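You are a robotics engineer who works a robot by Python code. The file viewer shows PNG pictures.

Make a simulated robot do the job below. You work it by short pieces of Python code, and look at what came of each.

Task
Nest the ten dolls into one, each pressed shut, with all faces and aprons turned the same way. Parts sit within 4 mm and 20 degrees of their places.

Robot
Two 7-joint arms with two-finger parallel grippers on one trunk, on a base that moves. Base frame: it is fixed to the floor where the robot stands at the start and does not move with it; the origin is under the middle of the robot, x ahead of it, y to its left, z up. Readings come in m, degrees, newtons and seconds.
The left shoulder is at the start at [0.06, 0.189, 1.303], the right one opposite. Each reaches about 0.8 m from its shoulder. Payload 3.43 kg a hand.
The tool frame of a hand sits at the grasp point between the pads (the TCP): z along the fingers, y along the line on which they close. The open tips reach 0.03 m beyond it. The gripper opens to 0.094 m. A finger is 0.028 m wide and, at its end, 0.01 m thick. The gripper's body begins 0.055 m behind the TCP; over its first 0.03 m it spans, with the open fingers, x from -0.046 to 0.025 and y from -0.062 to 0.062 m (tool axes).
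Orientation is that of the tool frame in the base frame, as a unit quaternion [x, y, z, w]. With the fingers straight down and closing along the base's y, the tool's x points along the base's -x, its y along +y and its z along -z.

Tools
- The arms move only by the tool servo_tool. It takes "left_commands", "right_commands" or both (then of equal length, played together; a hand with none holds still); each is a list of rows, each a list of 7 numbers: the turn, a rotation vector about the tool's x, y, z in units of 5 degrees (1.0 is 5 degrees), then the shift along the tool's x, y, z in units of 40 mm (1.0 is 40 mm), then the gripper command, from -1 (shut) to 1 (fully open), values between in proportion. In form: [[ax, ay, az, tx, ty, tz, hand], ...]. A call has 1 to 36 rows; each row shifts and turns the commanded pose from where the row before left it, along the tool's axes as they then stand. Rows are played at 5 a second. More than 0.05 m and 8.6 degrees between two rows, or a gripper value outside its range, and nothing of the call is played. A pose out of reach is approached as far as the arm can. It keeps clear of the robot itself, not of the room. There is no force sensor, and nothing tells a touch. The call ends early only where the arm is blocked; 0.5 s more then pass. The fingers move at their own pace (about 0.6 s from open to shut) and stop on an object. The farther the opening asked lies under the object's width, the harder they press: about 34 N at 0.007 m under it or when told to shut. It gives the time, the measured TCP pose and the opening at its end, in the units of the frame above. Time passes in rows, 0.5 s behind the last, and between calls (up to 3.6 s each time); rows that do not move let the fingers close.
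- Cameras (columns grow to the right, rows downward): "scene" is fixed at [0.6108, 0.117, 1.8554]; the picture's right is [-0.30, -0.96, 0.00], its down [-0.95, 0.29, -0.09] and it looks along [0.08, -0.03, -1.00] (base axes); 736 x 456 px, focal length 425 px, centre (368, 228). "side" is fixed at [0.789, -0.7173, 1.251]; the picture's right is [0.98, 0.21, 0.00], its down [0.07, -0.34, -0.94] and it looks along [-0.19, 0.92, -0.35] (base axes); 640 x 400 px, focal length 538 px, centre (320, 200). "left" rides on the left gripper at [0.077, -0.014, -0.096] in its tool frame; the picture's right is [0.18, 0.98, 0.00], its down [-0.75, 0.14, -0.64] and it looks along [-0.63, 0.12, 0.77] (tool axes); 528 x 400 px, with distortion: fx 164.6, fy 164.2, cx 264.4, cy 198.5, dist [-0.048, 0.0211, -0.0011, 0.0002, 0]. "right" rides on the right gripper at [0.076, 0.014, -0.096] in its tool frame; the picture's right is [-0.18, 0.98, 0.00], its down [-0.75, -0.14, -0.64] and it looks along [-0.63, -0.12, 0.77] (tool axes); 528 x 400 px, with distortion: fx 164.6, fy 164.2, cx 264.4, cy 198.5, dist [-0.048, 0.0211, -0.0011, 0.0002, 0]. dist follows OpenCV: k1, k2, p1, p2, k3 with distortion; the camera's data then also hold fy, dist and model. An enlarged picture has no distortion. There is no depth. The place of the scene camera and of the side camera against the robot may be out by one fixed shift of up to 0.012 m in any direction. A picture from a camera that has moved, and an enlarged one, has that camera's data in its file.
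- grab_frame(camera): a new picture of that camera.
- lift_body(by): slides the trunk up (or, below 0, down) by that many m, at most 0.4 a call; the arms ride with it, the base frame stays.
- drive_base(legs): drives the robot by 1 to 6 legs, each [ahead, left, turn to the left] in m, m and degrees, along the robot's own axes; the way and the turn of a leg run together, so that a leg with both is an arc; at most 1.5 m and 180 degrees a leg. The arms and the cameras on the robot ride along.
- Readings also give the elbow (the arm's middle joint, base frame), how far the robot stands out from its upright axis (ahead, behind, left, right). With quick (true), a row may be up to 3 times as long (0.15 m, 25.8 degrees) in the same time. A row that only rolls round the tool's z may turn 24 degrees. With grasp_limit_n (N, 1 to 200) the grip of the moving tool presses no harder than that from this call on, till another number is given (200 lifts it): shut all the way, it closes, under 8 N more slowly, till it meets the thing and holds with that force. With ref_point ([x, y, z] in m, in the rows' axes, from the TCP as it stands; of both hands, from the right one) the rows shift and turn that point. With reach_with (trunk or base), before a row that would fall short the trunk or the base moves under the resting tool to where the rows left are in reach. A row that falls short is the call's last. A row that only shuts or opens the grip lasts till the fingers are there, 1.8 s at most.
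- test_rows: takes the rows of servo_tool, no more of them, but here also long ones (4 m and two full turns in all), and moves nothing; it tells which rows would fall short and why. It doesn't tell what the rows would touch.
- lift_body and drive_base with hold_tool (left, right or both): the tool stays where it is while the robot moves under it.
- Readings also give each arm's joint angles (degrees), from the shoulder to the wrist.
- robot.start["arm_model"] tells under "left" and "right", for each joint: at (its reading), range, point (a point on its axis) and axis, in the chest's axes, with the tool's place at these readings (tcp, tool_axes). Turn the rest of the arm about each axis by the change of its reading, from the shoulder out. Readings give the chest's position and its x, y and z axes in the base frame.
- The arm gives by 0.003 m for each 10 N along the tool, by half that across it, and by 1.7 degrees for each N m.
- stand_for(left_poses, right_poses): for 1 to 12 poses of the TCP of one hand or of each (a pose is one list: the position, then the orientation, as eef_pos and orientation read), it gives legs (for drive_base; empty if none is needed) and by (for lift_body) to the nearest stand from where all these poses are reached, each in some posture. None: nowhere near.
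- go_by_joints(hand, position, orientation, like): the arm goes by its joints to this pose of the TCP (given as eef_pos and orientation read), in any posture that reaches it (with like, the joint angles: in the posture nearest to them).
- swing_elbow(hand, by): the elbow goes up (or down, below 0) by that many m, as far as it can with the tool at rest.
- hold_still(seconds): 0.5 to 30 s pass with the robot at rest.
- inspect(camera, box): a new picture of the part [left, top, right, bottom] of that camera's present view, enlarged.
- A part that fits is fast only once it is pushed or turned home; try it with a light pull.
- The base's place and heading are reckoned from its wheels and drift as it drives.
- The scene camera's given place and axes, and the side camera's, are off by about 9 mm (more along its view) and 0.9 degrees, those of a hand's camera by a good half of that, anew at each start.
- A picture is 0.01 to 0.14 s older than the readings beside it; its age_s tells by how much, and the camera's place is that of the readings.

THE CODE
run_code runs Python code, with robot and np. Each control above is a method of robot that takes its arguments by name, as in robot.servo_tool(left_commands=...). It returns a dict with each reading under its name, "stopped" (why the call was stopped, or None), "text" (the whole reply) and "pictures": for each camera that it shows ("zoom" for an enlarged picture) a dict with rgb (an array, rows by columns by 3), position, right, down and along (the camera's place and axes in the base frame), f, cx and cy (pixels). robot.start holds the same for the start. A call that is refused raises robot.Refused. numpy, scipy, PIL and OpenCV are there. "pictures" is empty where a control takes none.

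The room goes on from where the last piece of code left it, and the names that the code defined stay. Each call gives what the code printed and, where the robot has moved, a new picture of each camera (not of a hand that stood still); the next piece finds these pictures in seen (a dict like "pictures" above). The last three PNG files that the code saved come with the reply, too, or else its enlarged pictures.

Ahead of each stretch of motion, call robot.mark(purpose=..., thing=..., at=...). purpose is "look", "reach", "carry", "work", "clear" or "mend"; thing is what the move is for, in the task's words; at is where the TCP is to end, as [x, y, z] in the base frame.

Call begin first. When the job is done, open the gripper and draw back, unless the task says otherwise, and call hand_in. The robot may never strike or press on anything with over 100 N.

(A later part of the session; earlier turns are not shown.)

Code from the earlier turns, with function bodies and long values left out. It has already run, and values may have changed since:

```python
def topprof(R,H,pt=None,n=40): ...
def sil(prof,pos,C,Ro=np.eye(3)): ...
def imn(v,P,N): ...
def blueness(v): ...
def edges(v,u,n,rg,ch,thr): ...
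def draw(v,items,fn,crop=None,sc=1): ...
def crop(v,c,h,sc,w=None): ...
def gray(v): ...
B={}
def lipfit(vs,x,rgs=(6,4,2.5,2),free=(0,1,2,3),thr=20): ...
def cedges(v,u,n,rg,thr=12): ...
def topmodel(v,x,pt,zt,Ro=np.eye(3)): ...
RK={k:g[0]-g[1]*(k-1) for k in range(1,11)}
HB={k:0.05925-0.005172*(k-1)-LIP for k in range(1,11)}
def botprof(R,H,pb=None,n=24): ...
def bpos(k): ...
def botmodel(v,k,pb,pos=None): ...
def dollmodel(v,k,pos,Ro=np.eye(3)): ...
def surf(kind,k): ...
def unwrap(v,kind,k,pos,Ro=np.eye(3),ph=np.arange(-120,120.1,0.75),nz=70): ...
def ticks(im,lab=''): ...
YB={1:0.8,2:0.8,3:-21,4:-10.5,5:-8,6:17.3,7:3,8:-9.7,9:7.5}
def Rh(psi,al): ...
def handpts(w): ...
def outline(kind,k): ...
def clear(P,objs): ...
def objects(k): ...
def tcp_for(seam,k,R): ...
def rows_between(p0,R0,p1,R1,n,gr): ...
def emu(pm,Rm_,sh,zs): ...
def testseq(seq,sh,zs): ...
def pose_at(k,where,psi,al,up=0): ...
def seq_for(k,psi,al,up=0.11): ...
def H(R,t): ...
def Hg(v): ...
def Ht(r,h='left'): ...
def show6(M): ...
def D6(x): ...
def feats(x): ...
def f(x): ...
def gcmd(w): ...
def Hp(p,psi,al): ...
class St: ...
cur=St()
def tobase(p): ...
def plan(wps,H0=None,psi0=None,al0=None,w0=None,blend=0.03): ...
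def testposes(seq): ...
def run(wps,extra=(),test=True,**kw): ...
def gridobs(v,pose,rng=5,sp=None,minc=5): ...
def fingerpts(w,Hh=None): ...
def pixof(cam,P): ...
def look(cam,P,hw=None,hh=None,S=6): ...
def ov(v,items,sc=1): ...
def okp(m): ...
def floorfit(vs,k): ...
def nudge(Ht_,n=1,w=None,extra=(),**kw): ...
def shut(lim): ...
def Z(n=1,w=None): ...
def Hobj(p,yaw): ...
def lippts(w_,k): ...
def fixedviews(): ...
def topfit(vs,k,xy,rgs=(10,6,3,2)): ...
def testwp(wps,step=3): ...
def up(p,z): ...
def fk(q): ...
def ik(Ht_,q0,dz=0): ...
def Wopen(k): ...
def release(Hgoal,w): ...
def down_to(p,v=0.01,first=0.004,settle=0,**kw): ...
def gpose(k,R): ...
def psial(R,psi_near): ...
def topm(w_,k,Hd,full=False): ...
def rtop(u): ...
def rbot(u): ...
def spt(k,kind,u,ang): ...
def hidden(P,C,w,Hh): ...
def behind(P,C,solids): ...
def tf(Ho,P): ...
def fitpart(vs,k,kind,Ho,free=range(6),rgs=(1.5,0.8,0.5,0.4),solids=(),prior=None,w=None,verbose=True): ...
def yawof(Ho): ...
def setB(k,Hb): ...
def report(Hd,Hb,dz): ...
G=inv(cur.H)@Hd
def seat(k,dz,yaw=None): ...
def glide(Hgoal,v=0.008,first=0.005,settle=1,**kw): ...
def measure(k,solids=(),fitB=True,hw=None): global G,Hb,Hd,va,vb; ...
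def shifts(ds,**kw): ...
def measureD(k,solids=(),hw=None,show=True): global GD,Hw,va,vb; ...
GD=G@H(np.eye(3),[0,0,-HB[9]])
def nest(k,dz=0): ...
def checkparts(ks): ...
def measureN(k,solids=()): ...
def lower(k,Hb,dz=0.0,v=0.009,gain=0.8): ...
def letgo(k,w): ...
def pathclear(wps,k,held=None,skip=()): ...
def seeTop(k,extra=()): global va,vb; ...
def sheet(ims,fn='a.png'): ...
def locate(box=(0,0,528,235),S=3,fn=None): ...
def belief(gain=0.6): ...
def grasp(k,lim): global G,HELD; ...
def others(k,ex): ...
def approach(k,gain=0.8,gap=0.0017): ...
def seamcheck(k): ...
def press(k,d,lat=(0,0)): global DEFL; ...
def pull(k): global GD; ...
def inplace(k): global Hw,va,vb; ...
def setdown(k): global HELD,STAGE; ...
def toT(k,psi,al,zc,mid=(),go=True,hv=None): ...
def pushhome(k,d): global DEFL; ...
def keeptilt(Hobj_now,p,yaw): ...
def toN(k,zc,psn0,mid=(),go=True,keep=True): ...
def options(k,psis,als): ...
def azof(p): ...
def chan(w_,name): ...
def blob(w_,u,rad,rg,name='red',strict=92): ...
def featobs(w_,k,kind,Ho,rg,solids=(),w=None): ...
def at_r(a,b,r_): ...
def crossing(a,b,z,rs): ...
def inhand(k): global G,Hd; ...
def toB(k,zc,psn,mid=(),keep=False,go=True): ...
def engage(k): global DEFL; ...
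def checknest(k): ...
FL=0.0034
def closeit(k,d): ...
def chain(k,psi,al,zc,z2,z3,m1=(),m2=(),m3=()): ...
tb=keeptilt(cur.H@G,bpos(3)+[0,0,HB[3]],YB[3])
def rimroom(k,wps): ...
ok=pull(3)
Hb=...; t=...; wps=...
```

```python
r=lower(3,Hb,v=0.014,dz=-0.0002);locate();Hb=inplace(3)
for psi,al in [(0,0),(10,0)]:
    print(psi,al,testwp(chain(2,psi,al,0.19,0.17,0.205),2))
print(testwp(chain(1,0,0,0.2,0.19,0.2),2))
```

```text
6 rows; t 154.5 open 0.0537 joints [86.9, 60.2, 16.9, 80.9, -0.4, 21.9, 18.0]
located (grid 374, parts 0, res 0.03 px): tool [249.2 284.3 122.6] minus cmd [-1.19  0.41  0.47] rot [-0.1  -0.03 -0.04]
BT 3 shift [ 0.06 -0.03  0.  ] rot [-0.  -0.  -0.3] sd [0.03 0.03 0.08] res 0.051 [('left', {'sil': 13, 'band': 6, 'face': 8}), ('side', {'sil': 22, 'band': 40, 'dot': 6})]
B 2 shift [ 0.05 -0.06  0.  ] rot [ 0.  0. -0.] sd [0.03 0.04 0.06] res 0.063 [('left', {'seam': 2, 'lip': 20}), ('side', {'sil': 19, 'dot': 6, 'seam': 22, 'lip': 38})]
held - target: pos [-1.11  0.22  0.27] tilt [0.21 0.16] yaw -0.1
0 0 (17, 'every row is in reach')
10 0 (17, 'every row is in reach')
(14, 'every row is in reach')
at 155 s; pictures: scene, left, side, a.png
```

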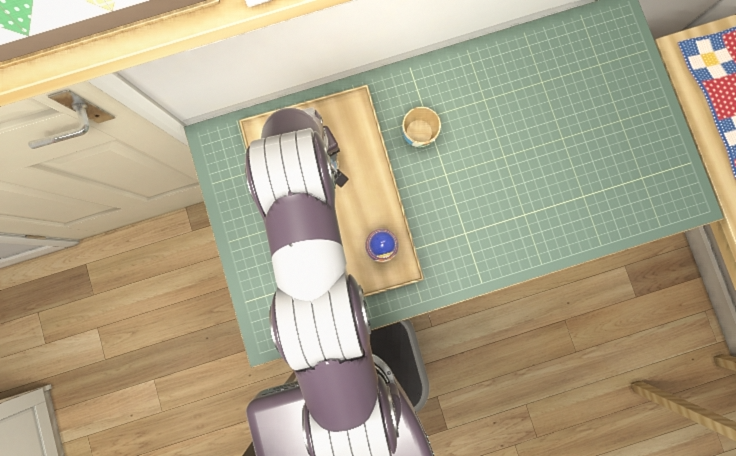

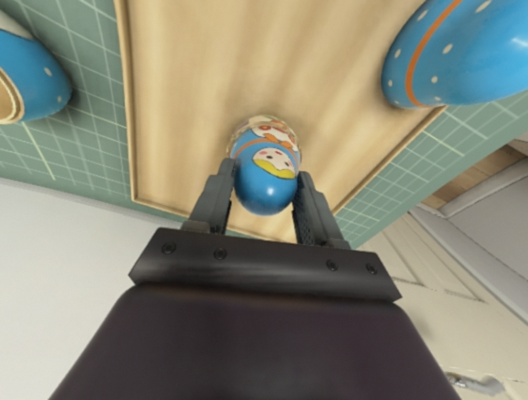

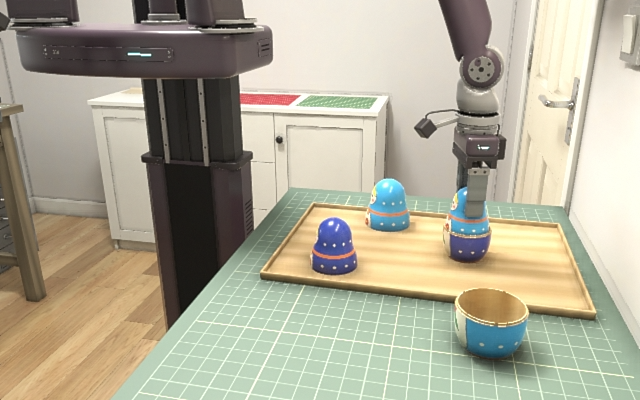

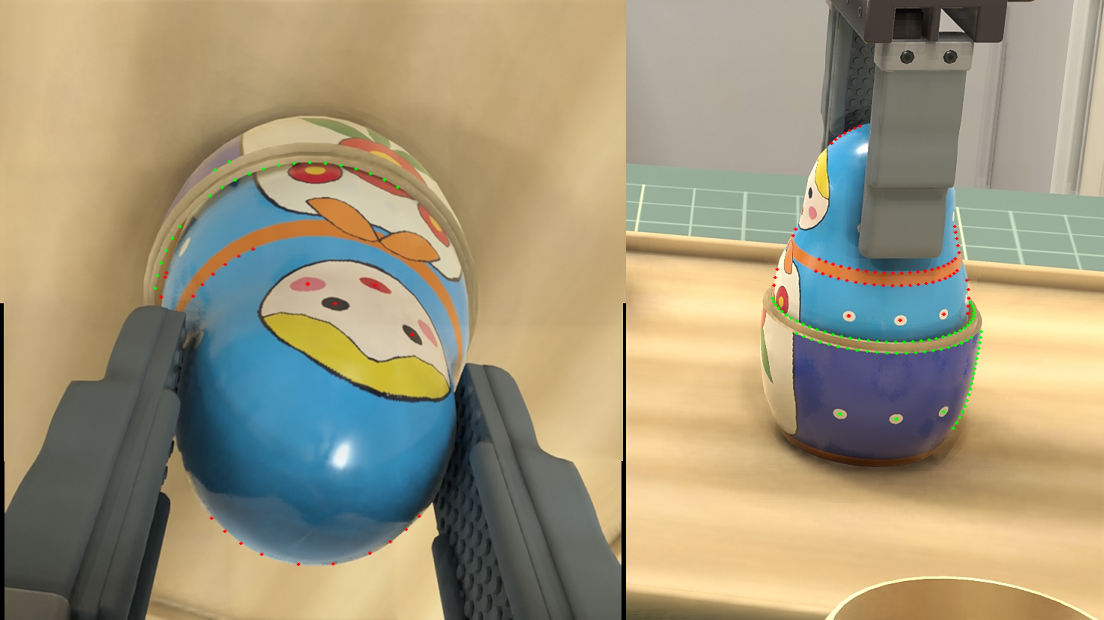

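```python
setdown(3)
toT(2,0,0,0.185)
Hn,Hb_=checknest(3);setB(2,Hb_)
```

```text
1 rows; t 154.9 open 0.0537 joints [86.8, 60.2, 16.9, 80.9, -0.7, 21.9, 18.4]
t 155.7 opening 0.0758
least room 113 mm at T1, row 5 of 13
room to the set doll 9.0 mm
14 rows; t 158.7 open 0.0758 joints [63.1, 46.4, 30.2, 117.1, -1.1, -13.6, 30.3] chest z 1.3115 reading-cmd [ 0.2053 -0.0976  1.6   ]
located (grid 990, parts 0, res 0.03 px): tool [ 31.5 201.9 128.3] minus cmd [-1.06 -1.09  1.17] rot [-0.12  0.2   0.19]
T 2 shift [-0.05  0.12  0.  ] rot [ 0.   0.  -0.3] sd [0.03 0.03 0.07] res 0.044 [('left', {'sil': 20, 'band': 5, 'face': 4}), ('side', {'sil': 64, 'band': 46, 'dot': 14})]
BT 3 shift [-1.02  0.    0.5 ] rot [0.  0.  0.3] sd [0.04 0.02 0.1 ] res 0.051 [('side', {'sil': 47, 'band': 40, 'dot': 12})]
BT 3 shift [-1.05 -0.68  0.23] rot [-0.6  0.   0.4] sd [0.11 0.15 0.06 0.12 0.06 0.09] res 0.055 [('scene', {'sil': 17, 'band': 19, 'face': 2}), ('side', {'sil': 48, 'band': 40, 'dot': 12, 'face': 2})]
B 2 shift [-0.04 -0.08  0.  ] rot [0.  0.  0.1] sd [0.03 0.03 0.06] res 0.07 [('scene', {'sil': 7, 'seam': 1, 'lip': 38}), ('side', {'sil': 19, 'dot': 6, 'seam': 22, 'lip': 38})]
held - target: pos [-1.01 -0.6   3.63] tilt [0.02 0.57] yaw 0.3
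at 159 s; pictures: scene, left, side, a.png
```

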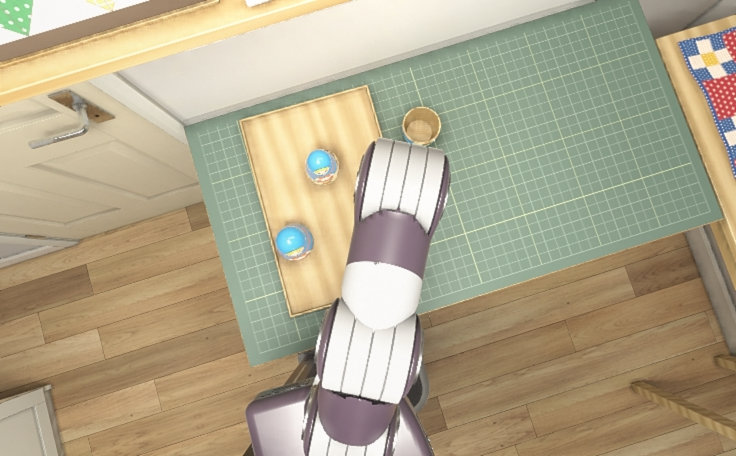

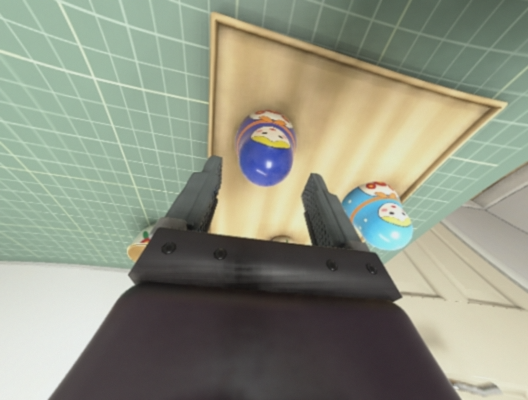

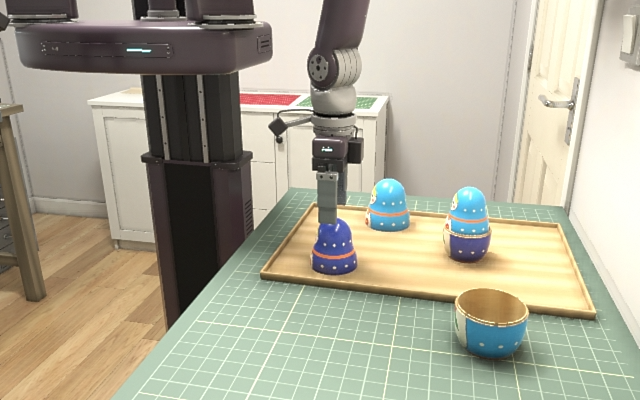

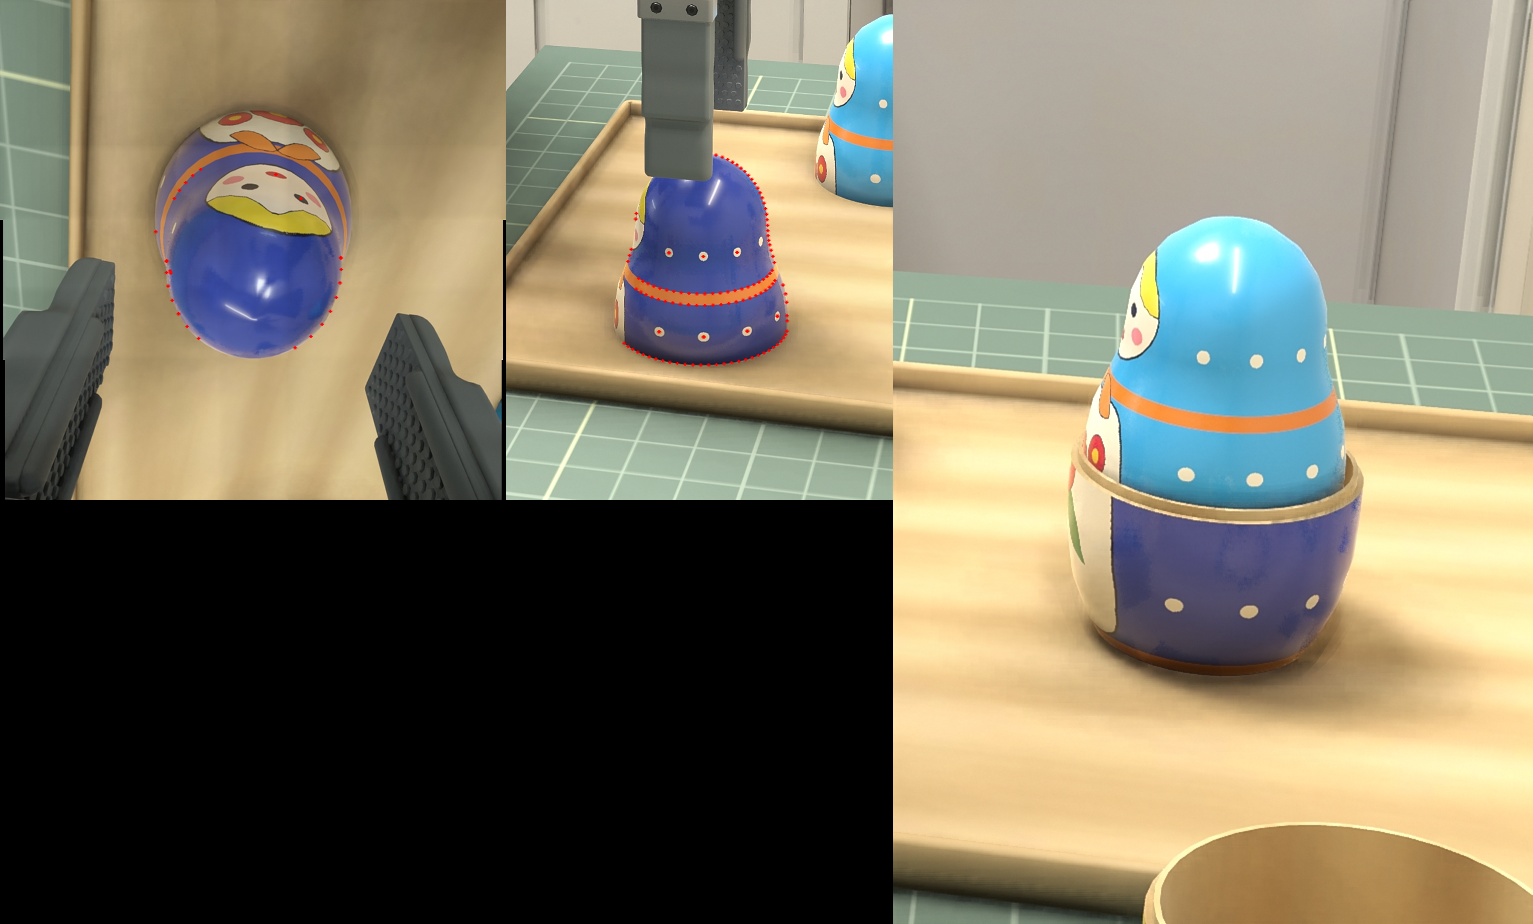

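```python
grasp(2,34)
inhand(2)
wps=toB(2,0.17,2,keep=True,go=False);tb=keeptilt(cur.H@G,bpos(2)+[0,0,HB[2]],YB[2])
t=robot.test_rows(left_commands=plan(wps+[dict(p=tb[:3,3]-[0,0,0.007],v=0.013,R=tb[:3,:3])])[0])['text'];print(t)
if 'every row' in t: toB(2,0.17,2,keep=True)
```

```text
5 rows; t 160.1 open 0.0758 joints [63.4, 54.6, 31.7, 109.9, -0.9, -16.2, 29.8]
located (grid 535, parts 0, res 0.03 px): tool [ 32.9 202.6  76.9] minus cmd [ 0.71 -0.09 -0.21] rot [-0.01 -0.04  0.02]
head in tool [ 0.31  0.53 29.79]
t 161.2 opening 0.0616 None
located (grid 556, parts 0, res 0.03 px): tool [ 33.3 202.9  77. ] minus cmd [ 1.09  0.25 -0.09] rot [0.06 0.1  0.02]
T 2 shift [ 0.18 -0.44 -0.24] rot [-0.3 -0.   0.1] sd [0.05 0.1  0.05 0.11 0.05 0.08] res 0.024 [('left', {'sil': 7, 'band': 5, 'face': 2}), ('side', {'sil': 58, 'band': 46, 'dot': 10})]
tilt [0.11 0.27]
least room 105 mm at T1, row 7 of 12
rim to inner doll 9.8 mm
every row is in reach
least room 105 mm at T1, row 7 of 12
rim to inner doll 9.8 mm
13 rows; t 163.9 open 0.0616 joints [87.1, 50.8, 8.7, 92.4, 0.0, 28.2, 6.9] chest z 1.3045 reading-cmd [0.0702 1.1081 0.8904]
located (grid 683, parts 0, res 0.03 px): tool [250.7 284.7 207.7] minus cmd [ 0.37  0.7  -0.  ] rot [ 0.12 -0.18 -0.36]
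T 2 shift [0.12 0.29 0.4 ] rot [ 0.2  0.  -0. ] sd [0.06 0.07 0.04 0.09 0.07 0.08] res 0.06 [('left', {'sil': 25, 'face': 8}), ('side', {'sil': 54, 'band': 40, 'dot': 8, 'face': 2})]
B 2 shift [ 0.03 -0.03  0.  ] rot [0. 0. 0.] sd [0.03 0.05 2.67] res 0.046 [('left', {'lip': 18}), ('side', {'sil': 13, 'seam': 22, 'lip': 36})]
held - target: pos [ 0.69  1.18 79.11] tilt [-0.04  0.01] yaw -0.4
at 164 s; pictures: scene, left, side, a.png
```

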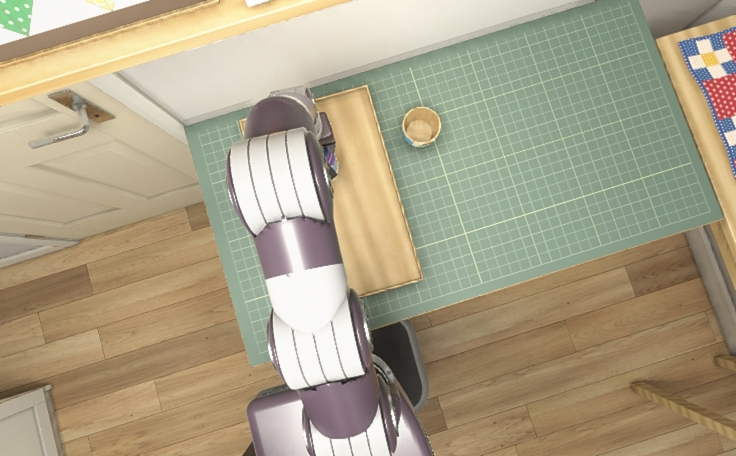

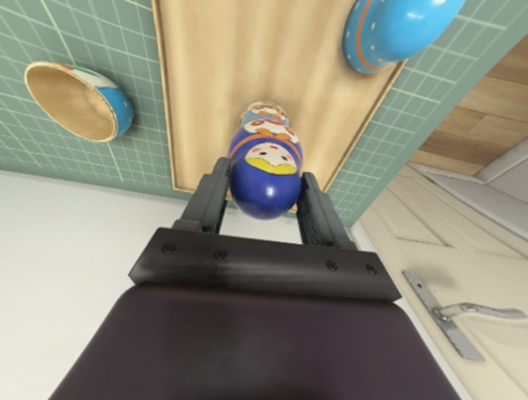

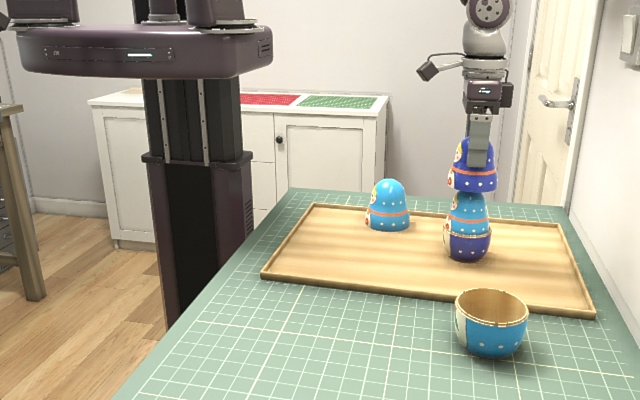

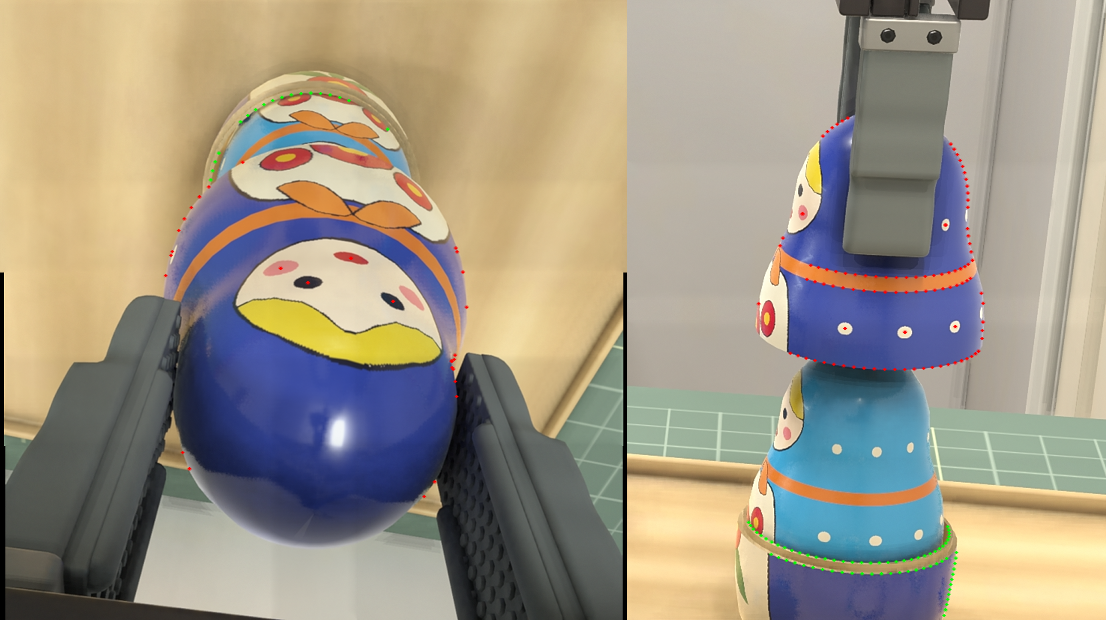

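```python
gap=closeit(2,0.007)
```

```text
8 rows; t 165.9 open 0.0616 joints [86.7, 61.1, 11.1, 85.7, 0.1, 22.1, 7.2]
located (grid 482, parts 0, res 0.03 px): tool [249.2 281.9 133.2] minus cmd [-0.91 -1.84  0.39] rot [-0.01 -0.01  0.02]
T 2 shift [-0.37 -0.27 -0.16] rot [-0.2  0.1 -0.1] sd [0.06 0.1  0.04 0.11 0.06 0.09] res 0.055 [('left', {'sil': 17, 'band': 5, 'face': 2}), ('side', {'sil': 54, 'band': 40, 'dot': 8, 'face': 2})]
B 2 shift [0.01 0.2  0.  ] rot [ 0.   0.  -0.1] sd [0.05 0.05 0.08] res 0.025 [('side', {'sil': 17, 'dot': 6, 'seam': 22})]
held - target: pos [-1.17 -2.12  4.43] tilt [0.01 0.19] yaw -0.4
3 rows; t 166.8 open 0.0616 joints [86.8, 61.8, 11.2, 85.1, 0.1, 22.0, 7.1]
located (grid 472, parts 0, res 0.04 px): tool [249.8 283.  129.2] minus cmd [-0.13 -0.15 -0.21] rot [-0.   -0.03  0.  ]
T 2 shift [ 0.42 -0.19  0.19] rot [-0.3 -0.1 -0. ] sd [0.06 0.13 0.05 0.13 0.07 0.1 ] res 0.048 [('left', {'sil': 13, 'band': 3, 'face': 8}), ('side', {'sil': 43, 'band': 40, 'dot': 8, 'face': 2})]
B 2 shift [0.   0.02 0.  ] rot [ 0.  0. -0.] sd [0.06 0.06 0.1 ] res 0.048 [('side', {'sil': 18, 'dot': 6, 'seam': 3})]
held - target: pos [-0.08 -1.2   0.68] tilt [-0.16  0.48] yaw -0.4
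gap 0.000681521149229751 off [0.0001 0.0012]
3 rows; t 167.5 open 0.0616 joints [87.0, 62.2, 11.1, 84.6, 0.3, 21.8, 6.8]
located (grid 467, parts 0, res 0.03 px): tool [249.6 283.8 128.8] minus cmd [-0.25  0.    7.26] rot [-0.11 -0.31 -0.02]
deflection 7.3 mm
T 2 shift [-0.32  0.52 -0.44] rot [0.5 0.5 0.1] sd [0.06 0.07 0.05 0.09 0.07 0.08] res 0.053 [('left', {'sil': 19, 'face': 8}), ('side', {'sil': 32, 'band': 40, 'dot': 8, 'face': 2})]
B 2 shift [-0.19 -0.48  0.  ] rot [0.  0.  0.2] sd [0.08 0.06 0.12] res 0.065 [('side', {'sil': 19, 'dot': 6})]
held - target: pos [-0.02  0.52 -0.18] tilt [0.07 0.1 ] yaw -0.6
at 168 s; pictures: scene, left, side, a.png
```

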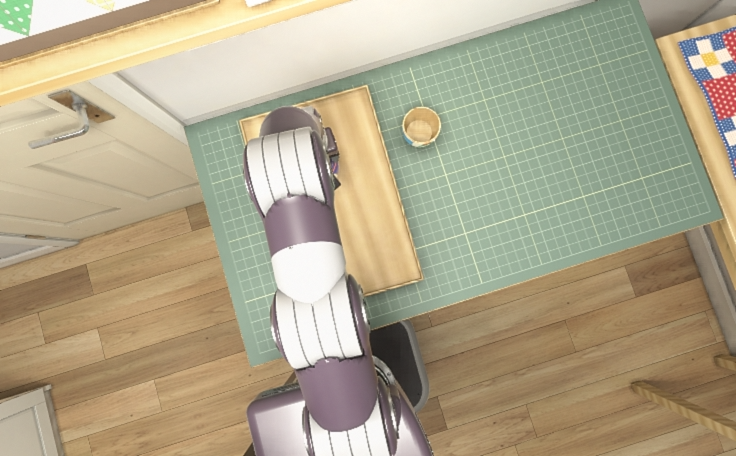

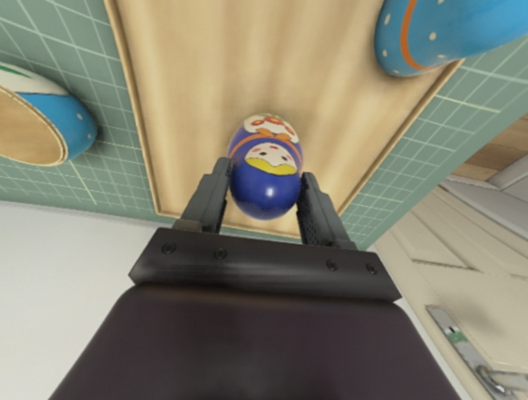

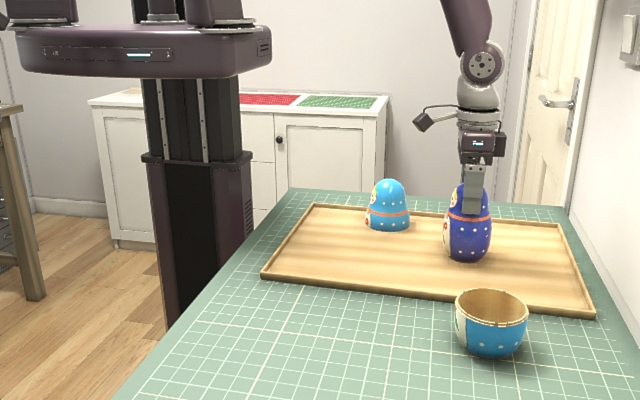

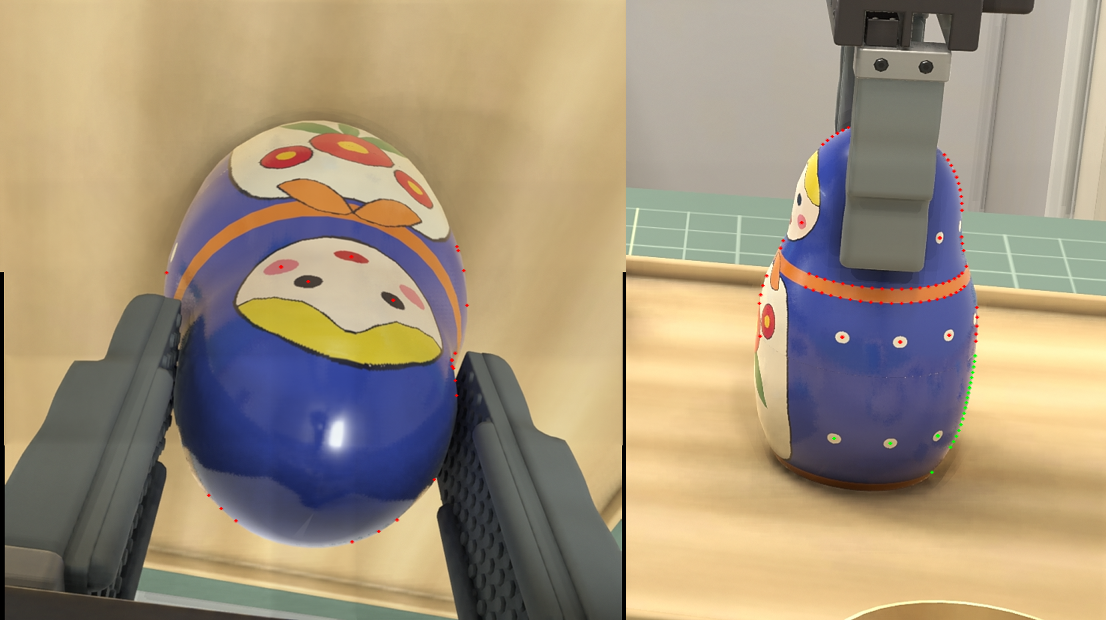

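```python
ok=pull(2)
if ok:
    wps=toN(2,0.2,2,go=False);tn=keeptilt(Hw,bpos(1)+[0,0,FL],YB[1])
    t=robot.test_rows(left_commands=plan(wps+[dict(p=tn[:3,3],v=0.013,R=tn[:3,:3])])[0])['text'];print(t)
    if 'every row' in t and rimroom(2,wps)>0.007: Hb=toN(2,0.2,2)
```

```text
3 rows; t 168.6 open 0.0616 joints [87.0, 58.9, 11.2, 86.9, 0.1, 23.0, 6.8]
located (grid 513, parts 0, res 0.03 px): tool [249.7 284.5 146.2] minus cmd [0.11 0.64 0.4 ] rot [ 0.1   0.31 -0.01]
BT 2 shift [-0.02 -0.17  0.09] rot [-0.  -0.1 -0. ] sd [0.07 0.11 0.03 0.07 0.04 0.07] res 0.066 [('left', {'sil': 22, 'band': 5, 'face': 4}), ('side', {'sil': 52, 'band': 40, 'dot': 14, 'face': 2})]
B 2 shift [ 0.    0.   -0.12] rot [0. 0. 0.] sd [0.04] res 0.064 [('side', {'sil': 22, 'dot': 6})]
base above tray 17.2 features 28
least room 9000 mm at None, row 0 of 11
every row is in reach
room to rim 13.6 mm
least room 9000 mm at None, row 0 of 11
12 rows; t 171.4 open 0.0616 joints [59.6, 72.5, -0.1, 58.3, 0.1, 49.2, 35.4] chest z 1.3043 reading-cmd [ 0.983   0.7355 -0.1092]
located (grid 948, parts 0, res 0.03 px): tool [273.6  31.2 190.7] minus cmd [ 0.29  0.83 -0.13] rot [-0.01 -0.03  0.2 ]
BT 2 shift [ 1.07  0.12 -0.28] rot [ 0.  -0.4 -0.1] sd [0.06 0.08 0.04 0.06 0.04 0.06] res 0.044 [('left', {'sil': 20, 'face': 8}), ('side', {'sil': 52, 'band': 37, 'dot': 8, 'face': 4})]
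B 1 shift [-0.02  0.11  0.  ] rot [0. 0. 0.] sd [0.02 0.03 2.67] res 0.04 [('left', {'sil': 2, 'seam': 18, 'lip': 23}), ('side', {'sil': 8, 'seam': 27, 'lip': 34})]
held - target: pos [ 1.45  0.83 63.25] tilt [-0.21  0.02] yaw 0.1
at 171 s; pictures: scene, left, side, a.png
```

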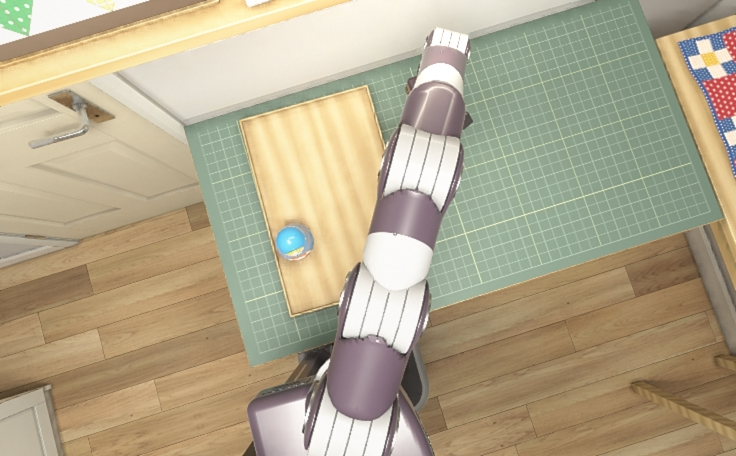

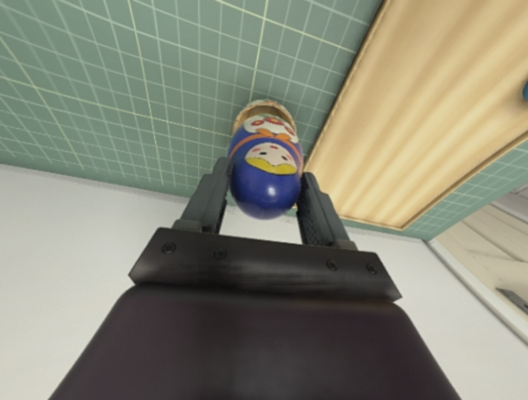

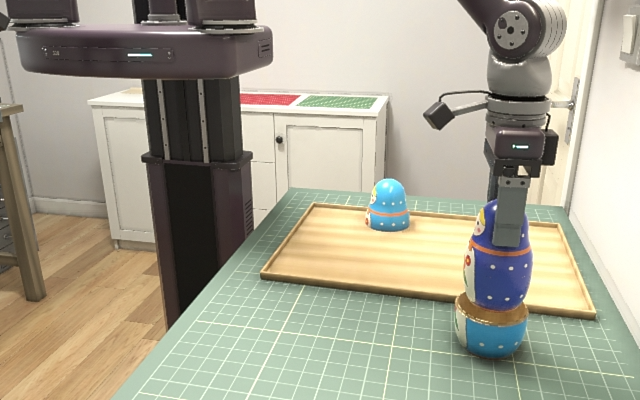

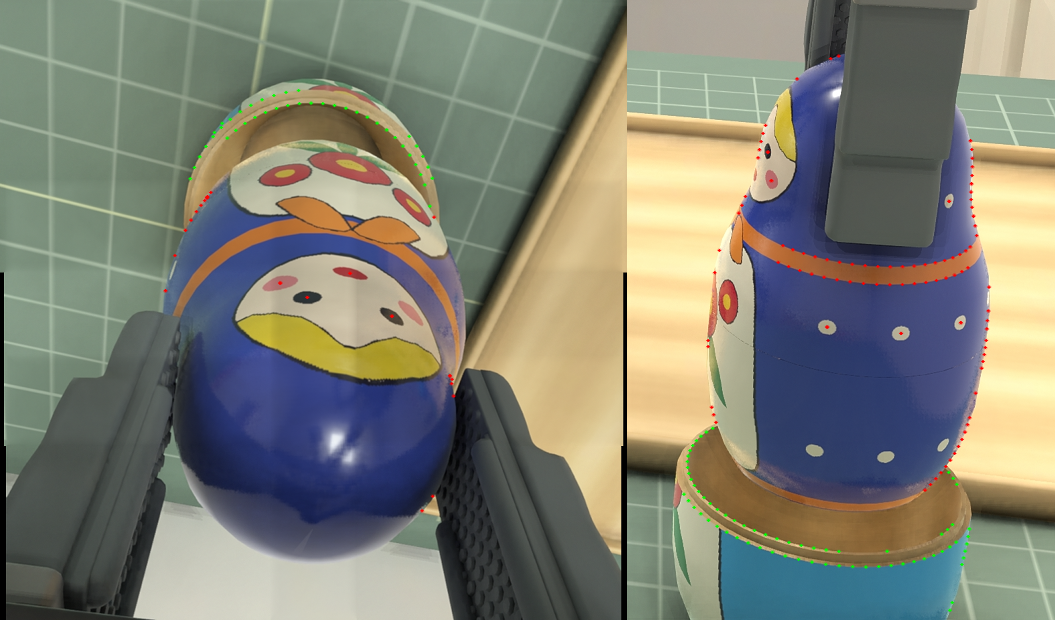

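```python
r=lower(2,Hb,v=0.014,dz=0.0004);locate();Hb=inplace(2)
```

```text
6 rows; t 173.5 open 0.0616 joints [59.4, 82.2, 0.0, 50.5, 0.1, 47.2, 35.6]
located (grid 702, parts 0, res 0.03 px): tool [273.1  29.3 128.6] minus cmd [ 0.59 -1.21  0.75] rot [ 0.02  0.   -0.  ]
BT 2 shift [-0.13  0.07  0.  ] rot [-0.  -0.   0.1] sd [0.03 0.03 0.06] res 0.047 [('left', {'sil': 7, 'face': 8}), ('side', {'sil': 29, 'band': 37, 'dot': 8, 'face': 4})]
B 1 shift [-0.01  0.04  0.  ] rot [ 0.   0.  -0.5] sd [0.02 0.02 0.04] res 0.045 [('left', {'sil': 1, 'seam': 19, 'lip': 28}), ('side', {'sil': 18, 'dot': 6, 'seam': 27, 'lip': 32})]
held - target: pos [ 0.86 -0.98  1.15] tilt [-0.21 -0.01] yaw 0.7
at 174 s; pictures: scene, left, side, a.png
```

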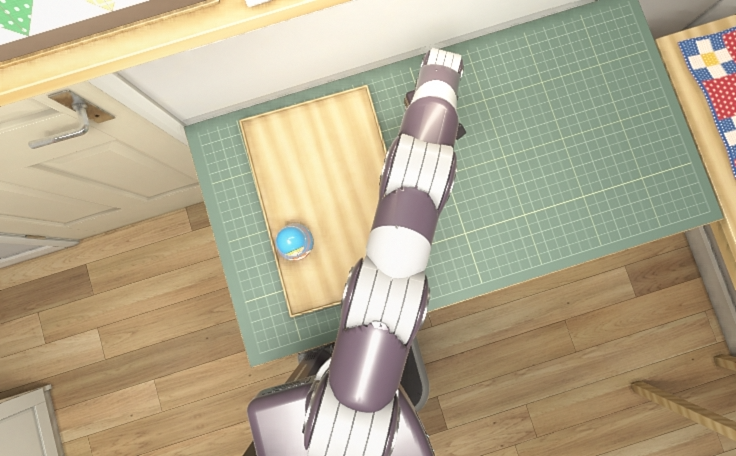

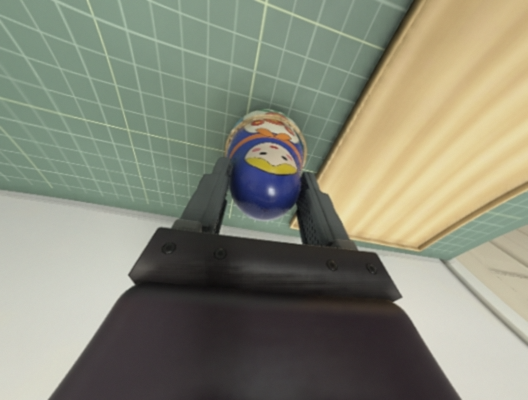

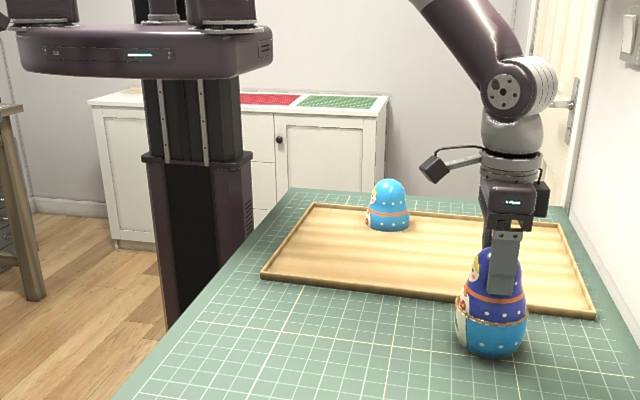

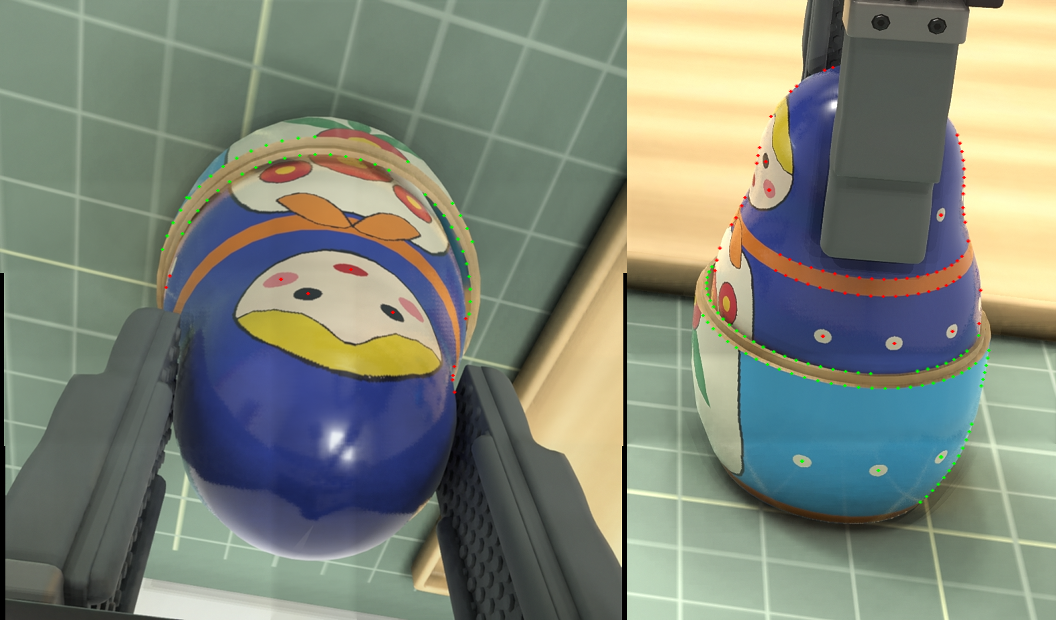

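```python
setdown(2)
wps=toT(1,4,0,0.19,go=False);pg,_=pose_at(1,'T',4,0)
t=robot.test_rows(left_commands=plan(wps+[dict(p=pg,v=0.013)])[0])['text'];print(t)
if 'every row' in t:
    toT(1,4,0,0.19);Hn,Hb_=checknest(2);setB(1,Hb_)
```

```text
1 rows; t 174.0 open 0.0616 joints [59.6, 82.1, 0.1, 50.8, 0.2, 46.9, 35.4]
t 174.6 opening 0.0816
least room 9000 mm at None, row 0 of 17
room to the set doll 9.4 mm
every row is in reach
least room 9000 mm at None, row 0 of 17
room to the set doll 9.4 mm
18 rows; t 179.2 open 0.0816 joints [107.5, 46.2, 25.5, 111.1, -2.2, -2.8, -9.3] chest z 1.3046 reading-cmd [-0.6617  0.811   1.2641]
located (grid 411, parts 0, res 0.04 px): tool [102.9 402.  135.6] minus cmd [ 0.49  0.63 -0.01] rot [-0.07  0.02 -0.11]
T 1 shift [0.13 0.1  0.  ] rot [ 0.   0.  -0.4] sd [0.03 0.03 0.06] res 0.064 [('left', {'sil': 38, 'band': 1, 'face': 4}), ('side', {'sil': 63, 'band': 42, 'dot': 12})]
BT 2 shift [0.86 0.   0.46] rot [0.  0.  0.5] sd [0.03 0.02 0.07] res 0.063 [('side', {'sil': 52, 'band': 37, 'dot': 12, 'face': 4})]
BT 2 shift [0.56 0.24 0.12] rot [-0.1  0.2  0.7] sd [0.12 0.21 0.05 0.12 0.06 0.09] res 0.07 [('scene', {'sil': 20, 'band': 25, 'dot': 2, 'face': 4}), ('side', {'sil': 50, 'band': 36, 'dot': 12, 'face': 4})]
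B 1 shift [ 0.01 -0.12  0.  ] rot [ 0.  0. -0.] sd [0.02 0.02 0.05] res 0.041 [('scene', {'sil': 11, 'seam': 22, 'lip': 40}), ('side', {'sil': 17, 'dot': 6, 'seam': 27, 'lip': 38})]
held - target: pos [0.55 0.35 3.52] tilt [0.18 0.14] yaw 0.7
at 179 s; pictures: scene, left, side, a.png
```

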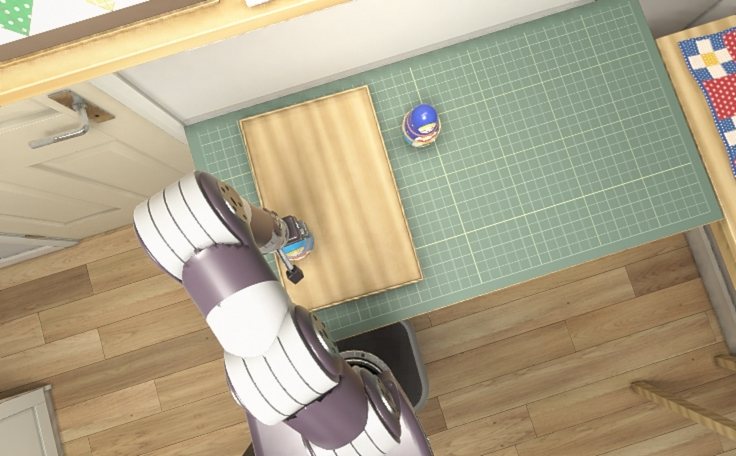

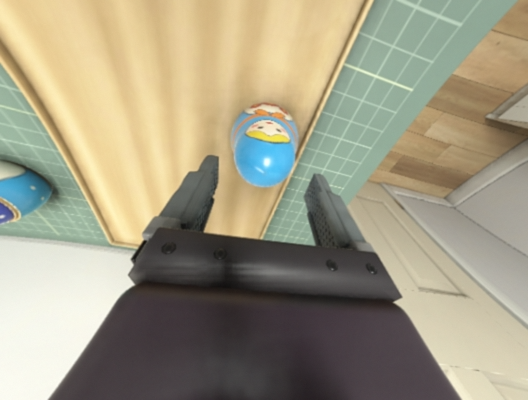

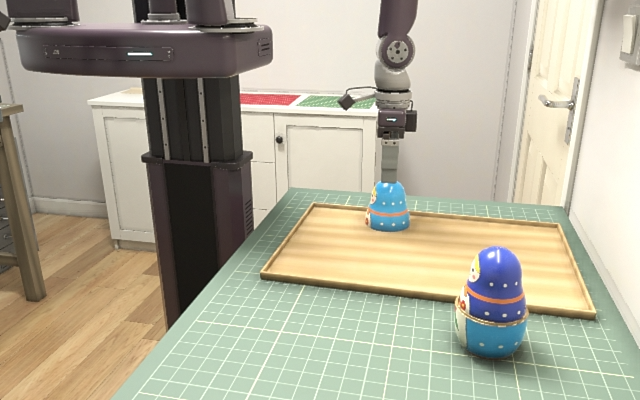

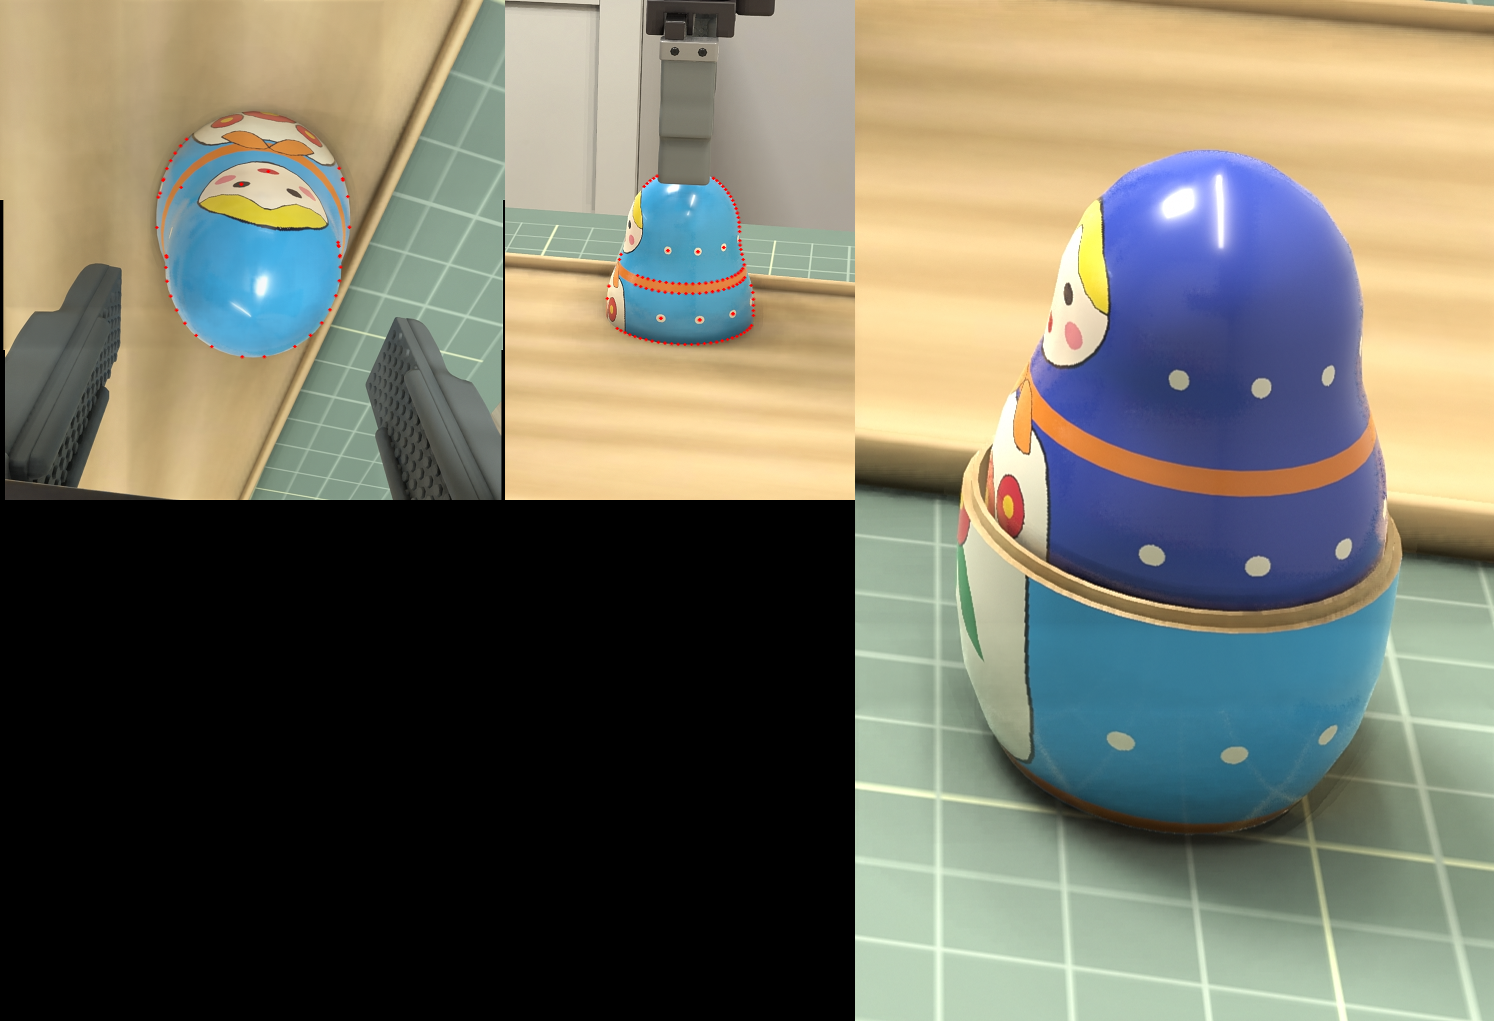

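```python
grasp(1,34)
inhand(1)
wps=toB(1,0.2,-2,keep=True,go=False);tb=keeptilt(cur.H@G,bpos(1)+[0,0,HB[1]],YB[1])
t=robot.test_rows(left_commands=plan(wps+[dict(p=tb[:3,3]-[0,0,0.007],v=0.013,R=tb[:3,:3])])[0])['text'];print(t)
if 'every row' in t: toB(1,0.2,-2,keep=True)
```

```text
6 rows; t 180.7 open 0.0816 joints [107.5, 57.1, 25.5, 104.3, -0.8, -6.9, -10.7]
located (grid 208, parts 0, res 0.06 px): tool [102.4 401.7  80.4] minus cmd [-0.38 -0.04 -0.92] rot [-0.01  0.08  0.01]
head in tool [-0.21 -0.22 29.08]
t 182.2 opening 0.0684 None
located (grid 207, parts 0, res 0.07 px): tool [101.6 402.1  80.8] minus cmd [-1.19  0.3  -0.54] rot [ 0.07  0.05 -0.  ]
T 1 shift [ 0.45 -0.05 -0.32] rot [-0.   0.1  0. ] sd [0.07 0.06 0.04 0.07 0.07 0.09] res 0.059 [('left', {'sil': 23, 'face': 6}), ('side', {'sil': 62, 'band': 42, 'dot': 8})]
tilt [ 0.1  -0.06]
least room 9000 mm at None, row 0 of 17
rim to inner doll 16.2 mm
every row is in reach
least room 9000 mm at None, row 0 of 17
rim to inner doll 16.2 mm
18 rows; t 186.2 open 0.0684 joints [59.5, 69.7, -0.8, 59.2, 0.0, 51.8, 30.8] chest z 1.3057 reading-cmd [ 4.2568 -1.051   0.6052]
located (grid 1104, parts 0, res 0.03 px): tool [275.2  28.8 220.2] minus cmd [ 3.27 -1.45  0.25] rot [ 0.03 -0.04  0.11]
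T 1 shift [-0.   -0.05 -0.01] rot [-0.1 -0.   0.1] sd [0.05 0.06 0.05 0.07 0.06 0.07] res 0.06 [('left', {'sil': 17, 'face': 6}), ('side', {'sil': 60, 'band': 37, 'dot': 8, 'face': 2})]
B 1 shift [-0.03  0.17  0.  ] rot [0. 0. 0.] sd [0.02 0.03 2.67] res 0.043 [('left', {'sil': 1, 'seam': 21, 'lip': 21}), ('side', {'seam': 3, 'lip': 11})]
held - target: pos [ 3.35 -1.63 87.45] tilt [ 0.03 -0.01] yaw 0.2
at 186 s; pictures: scene, left, side, a.png
```

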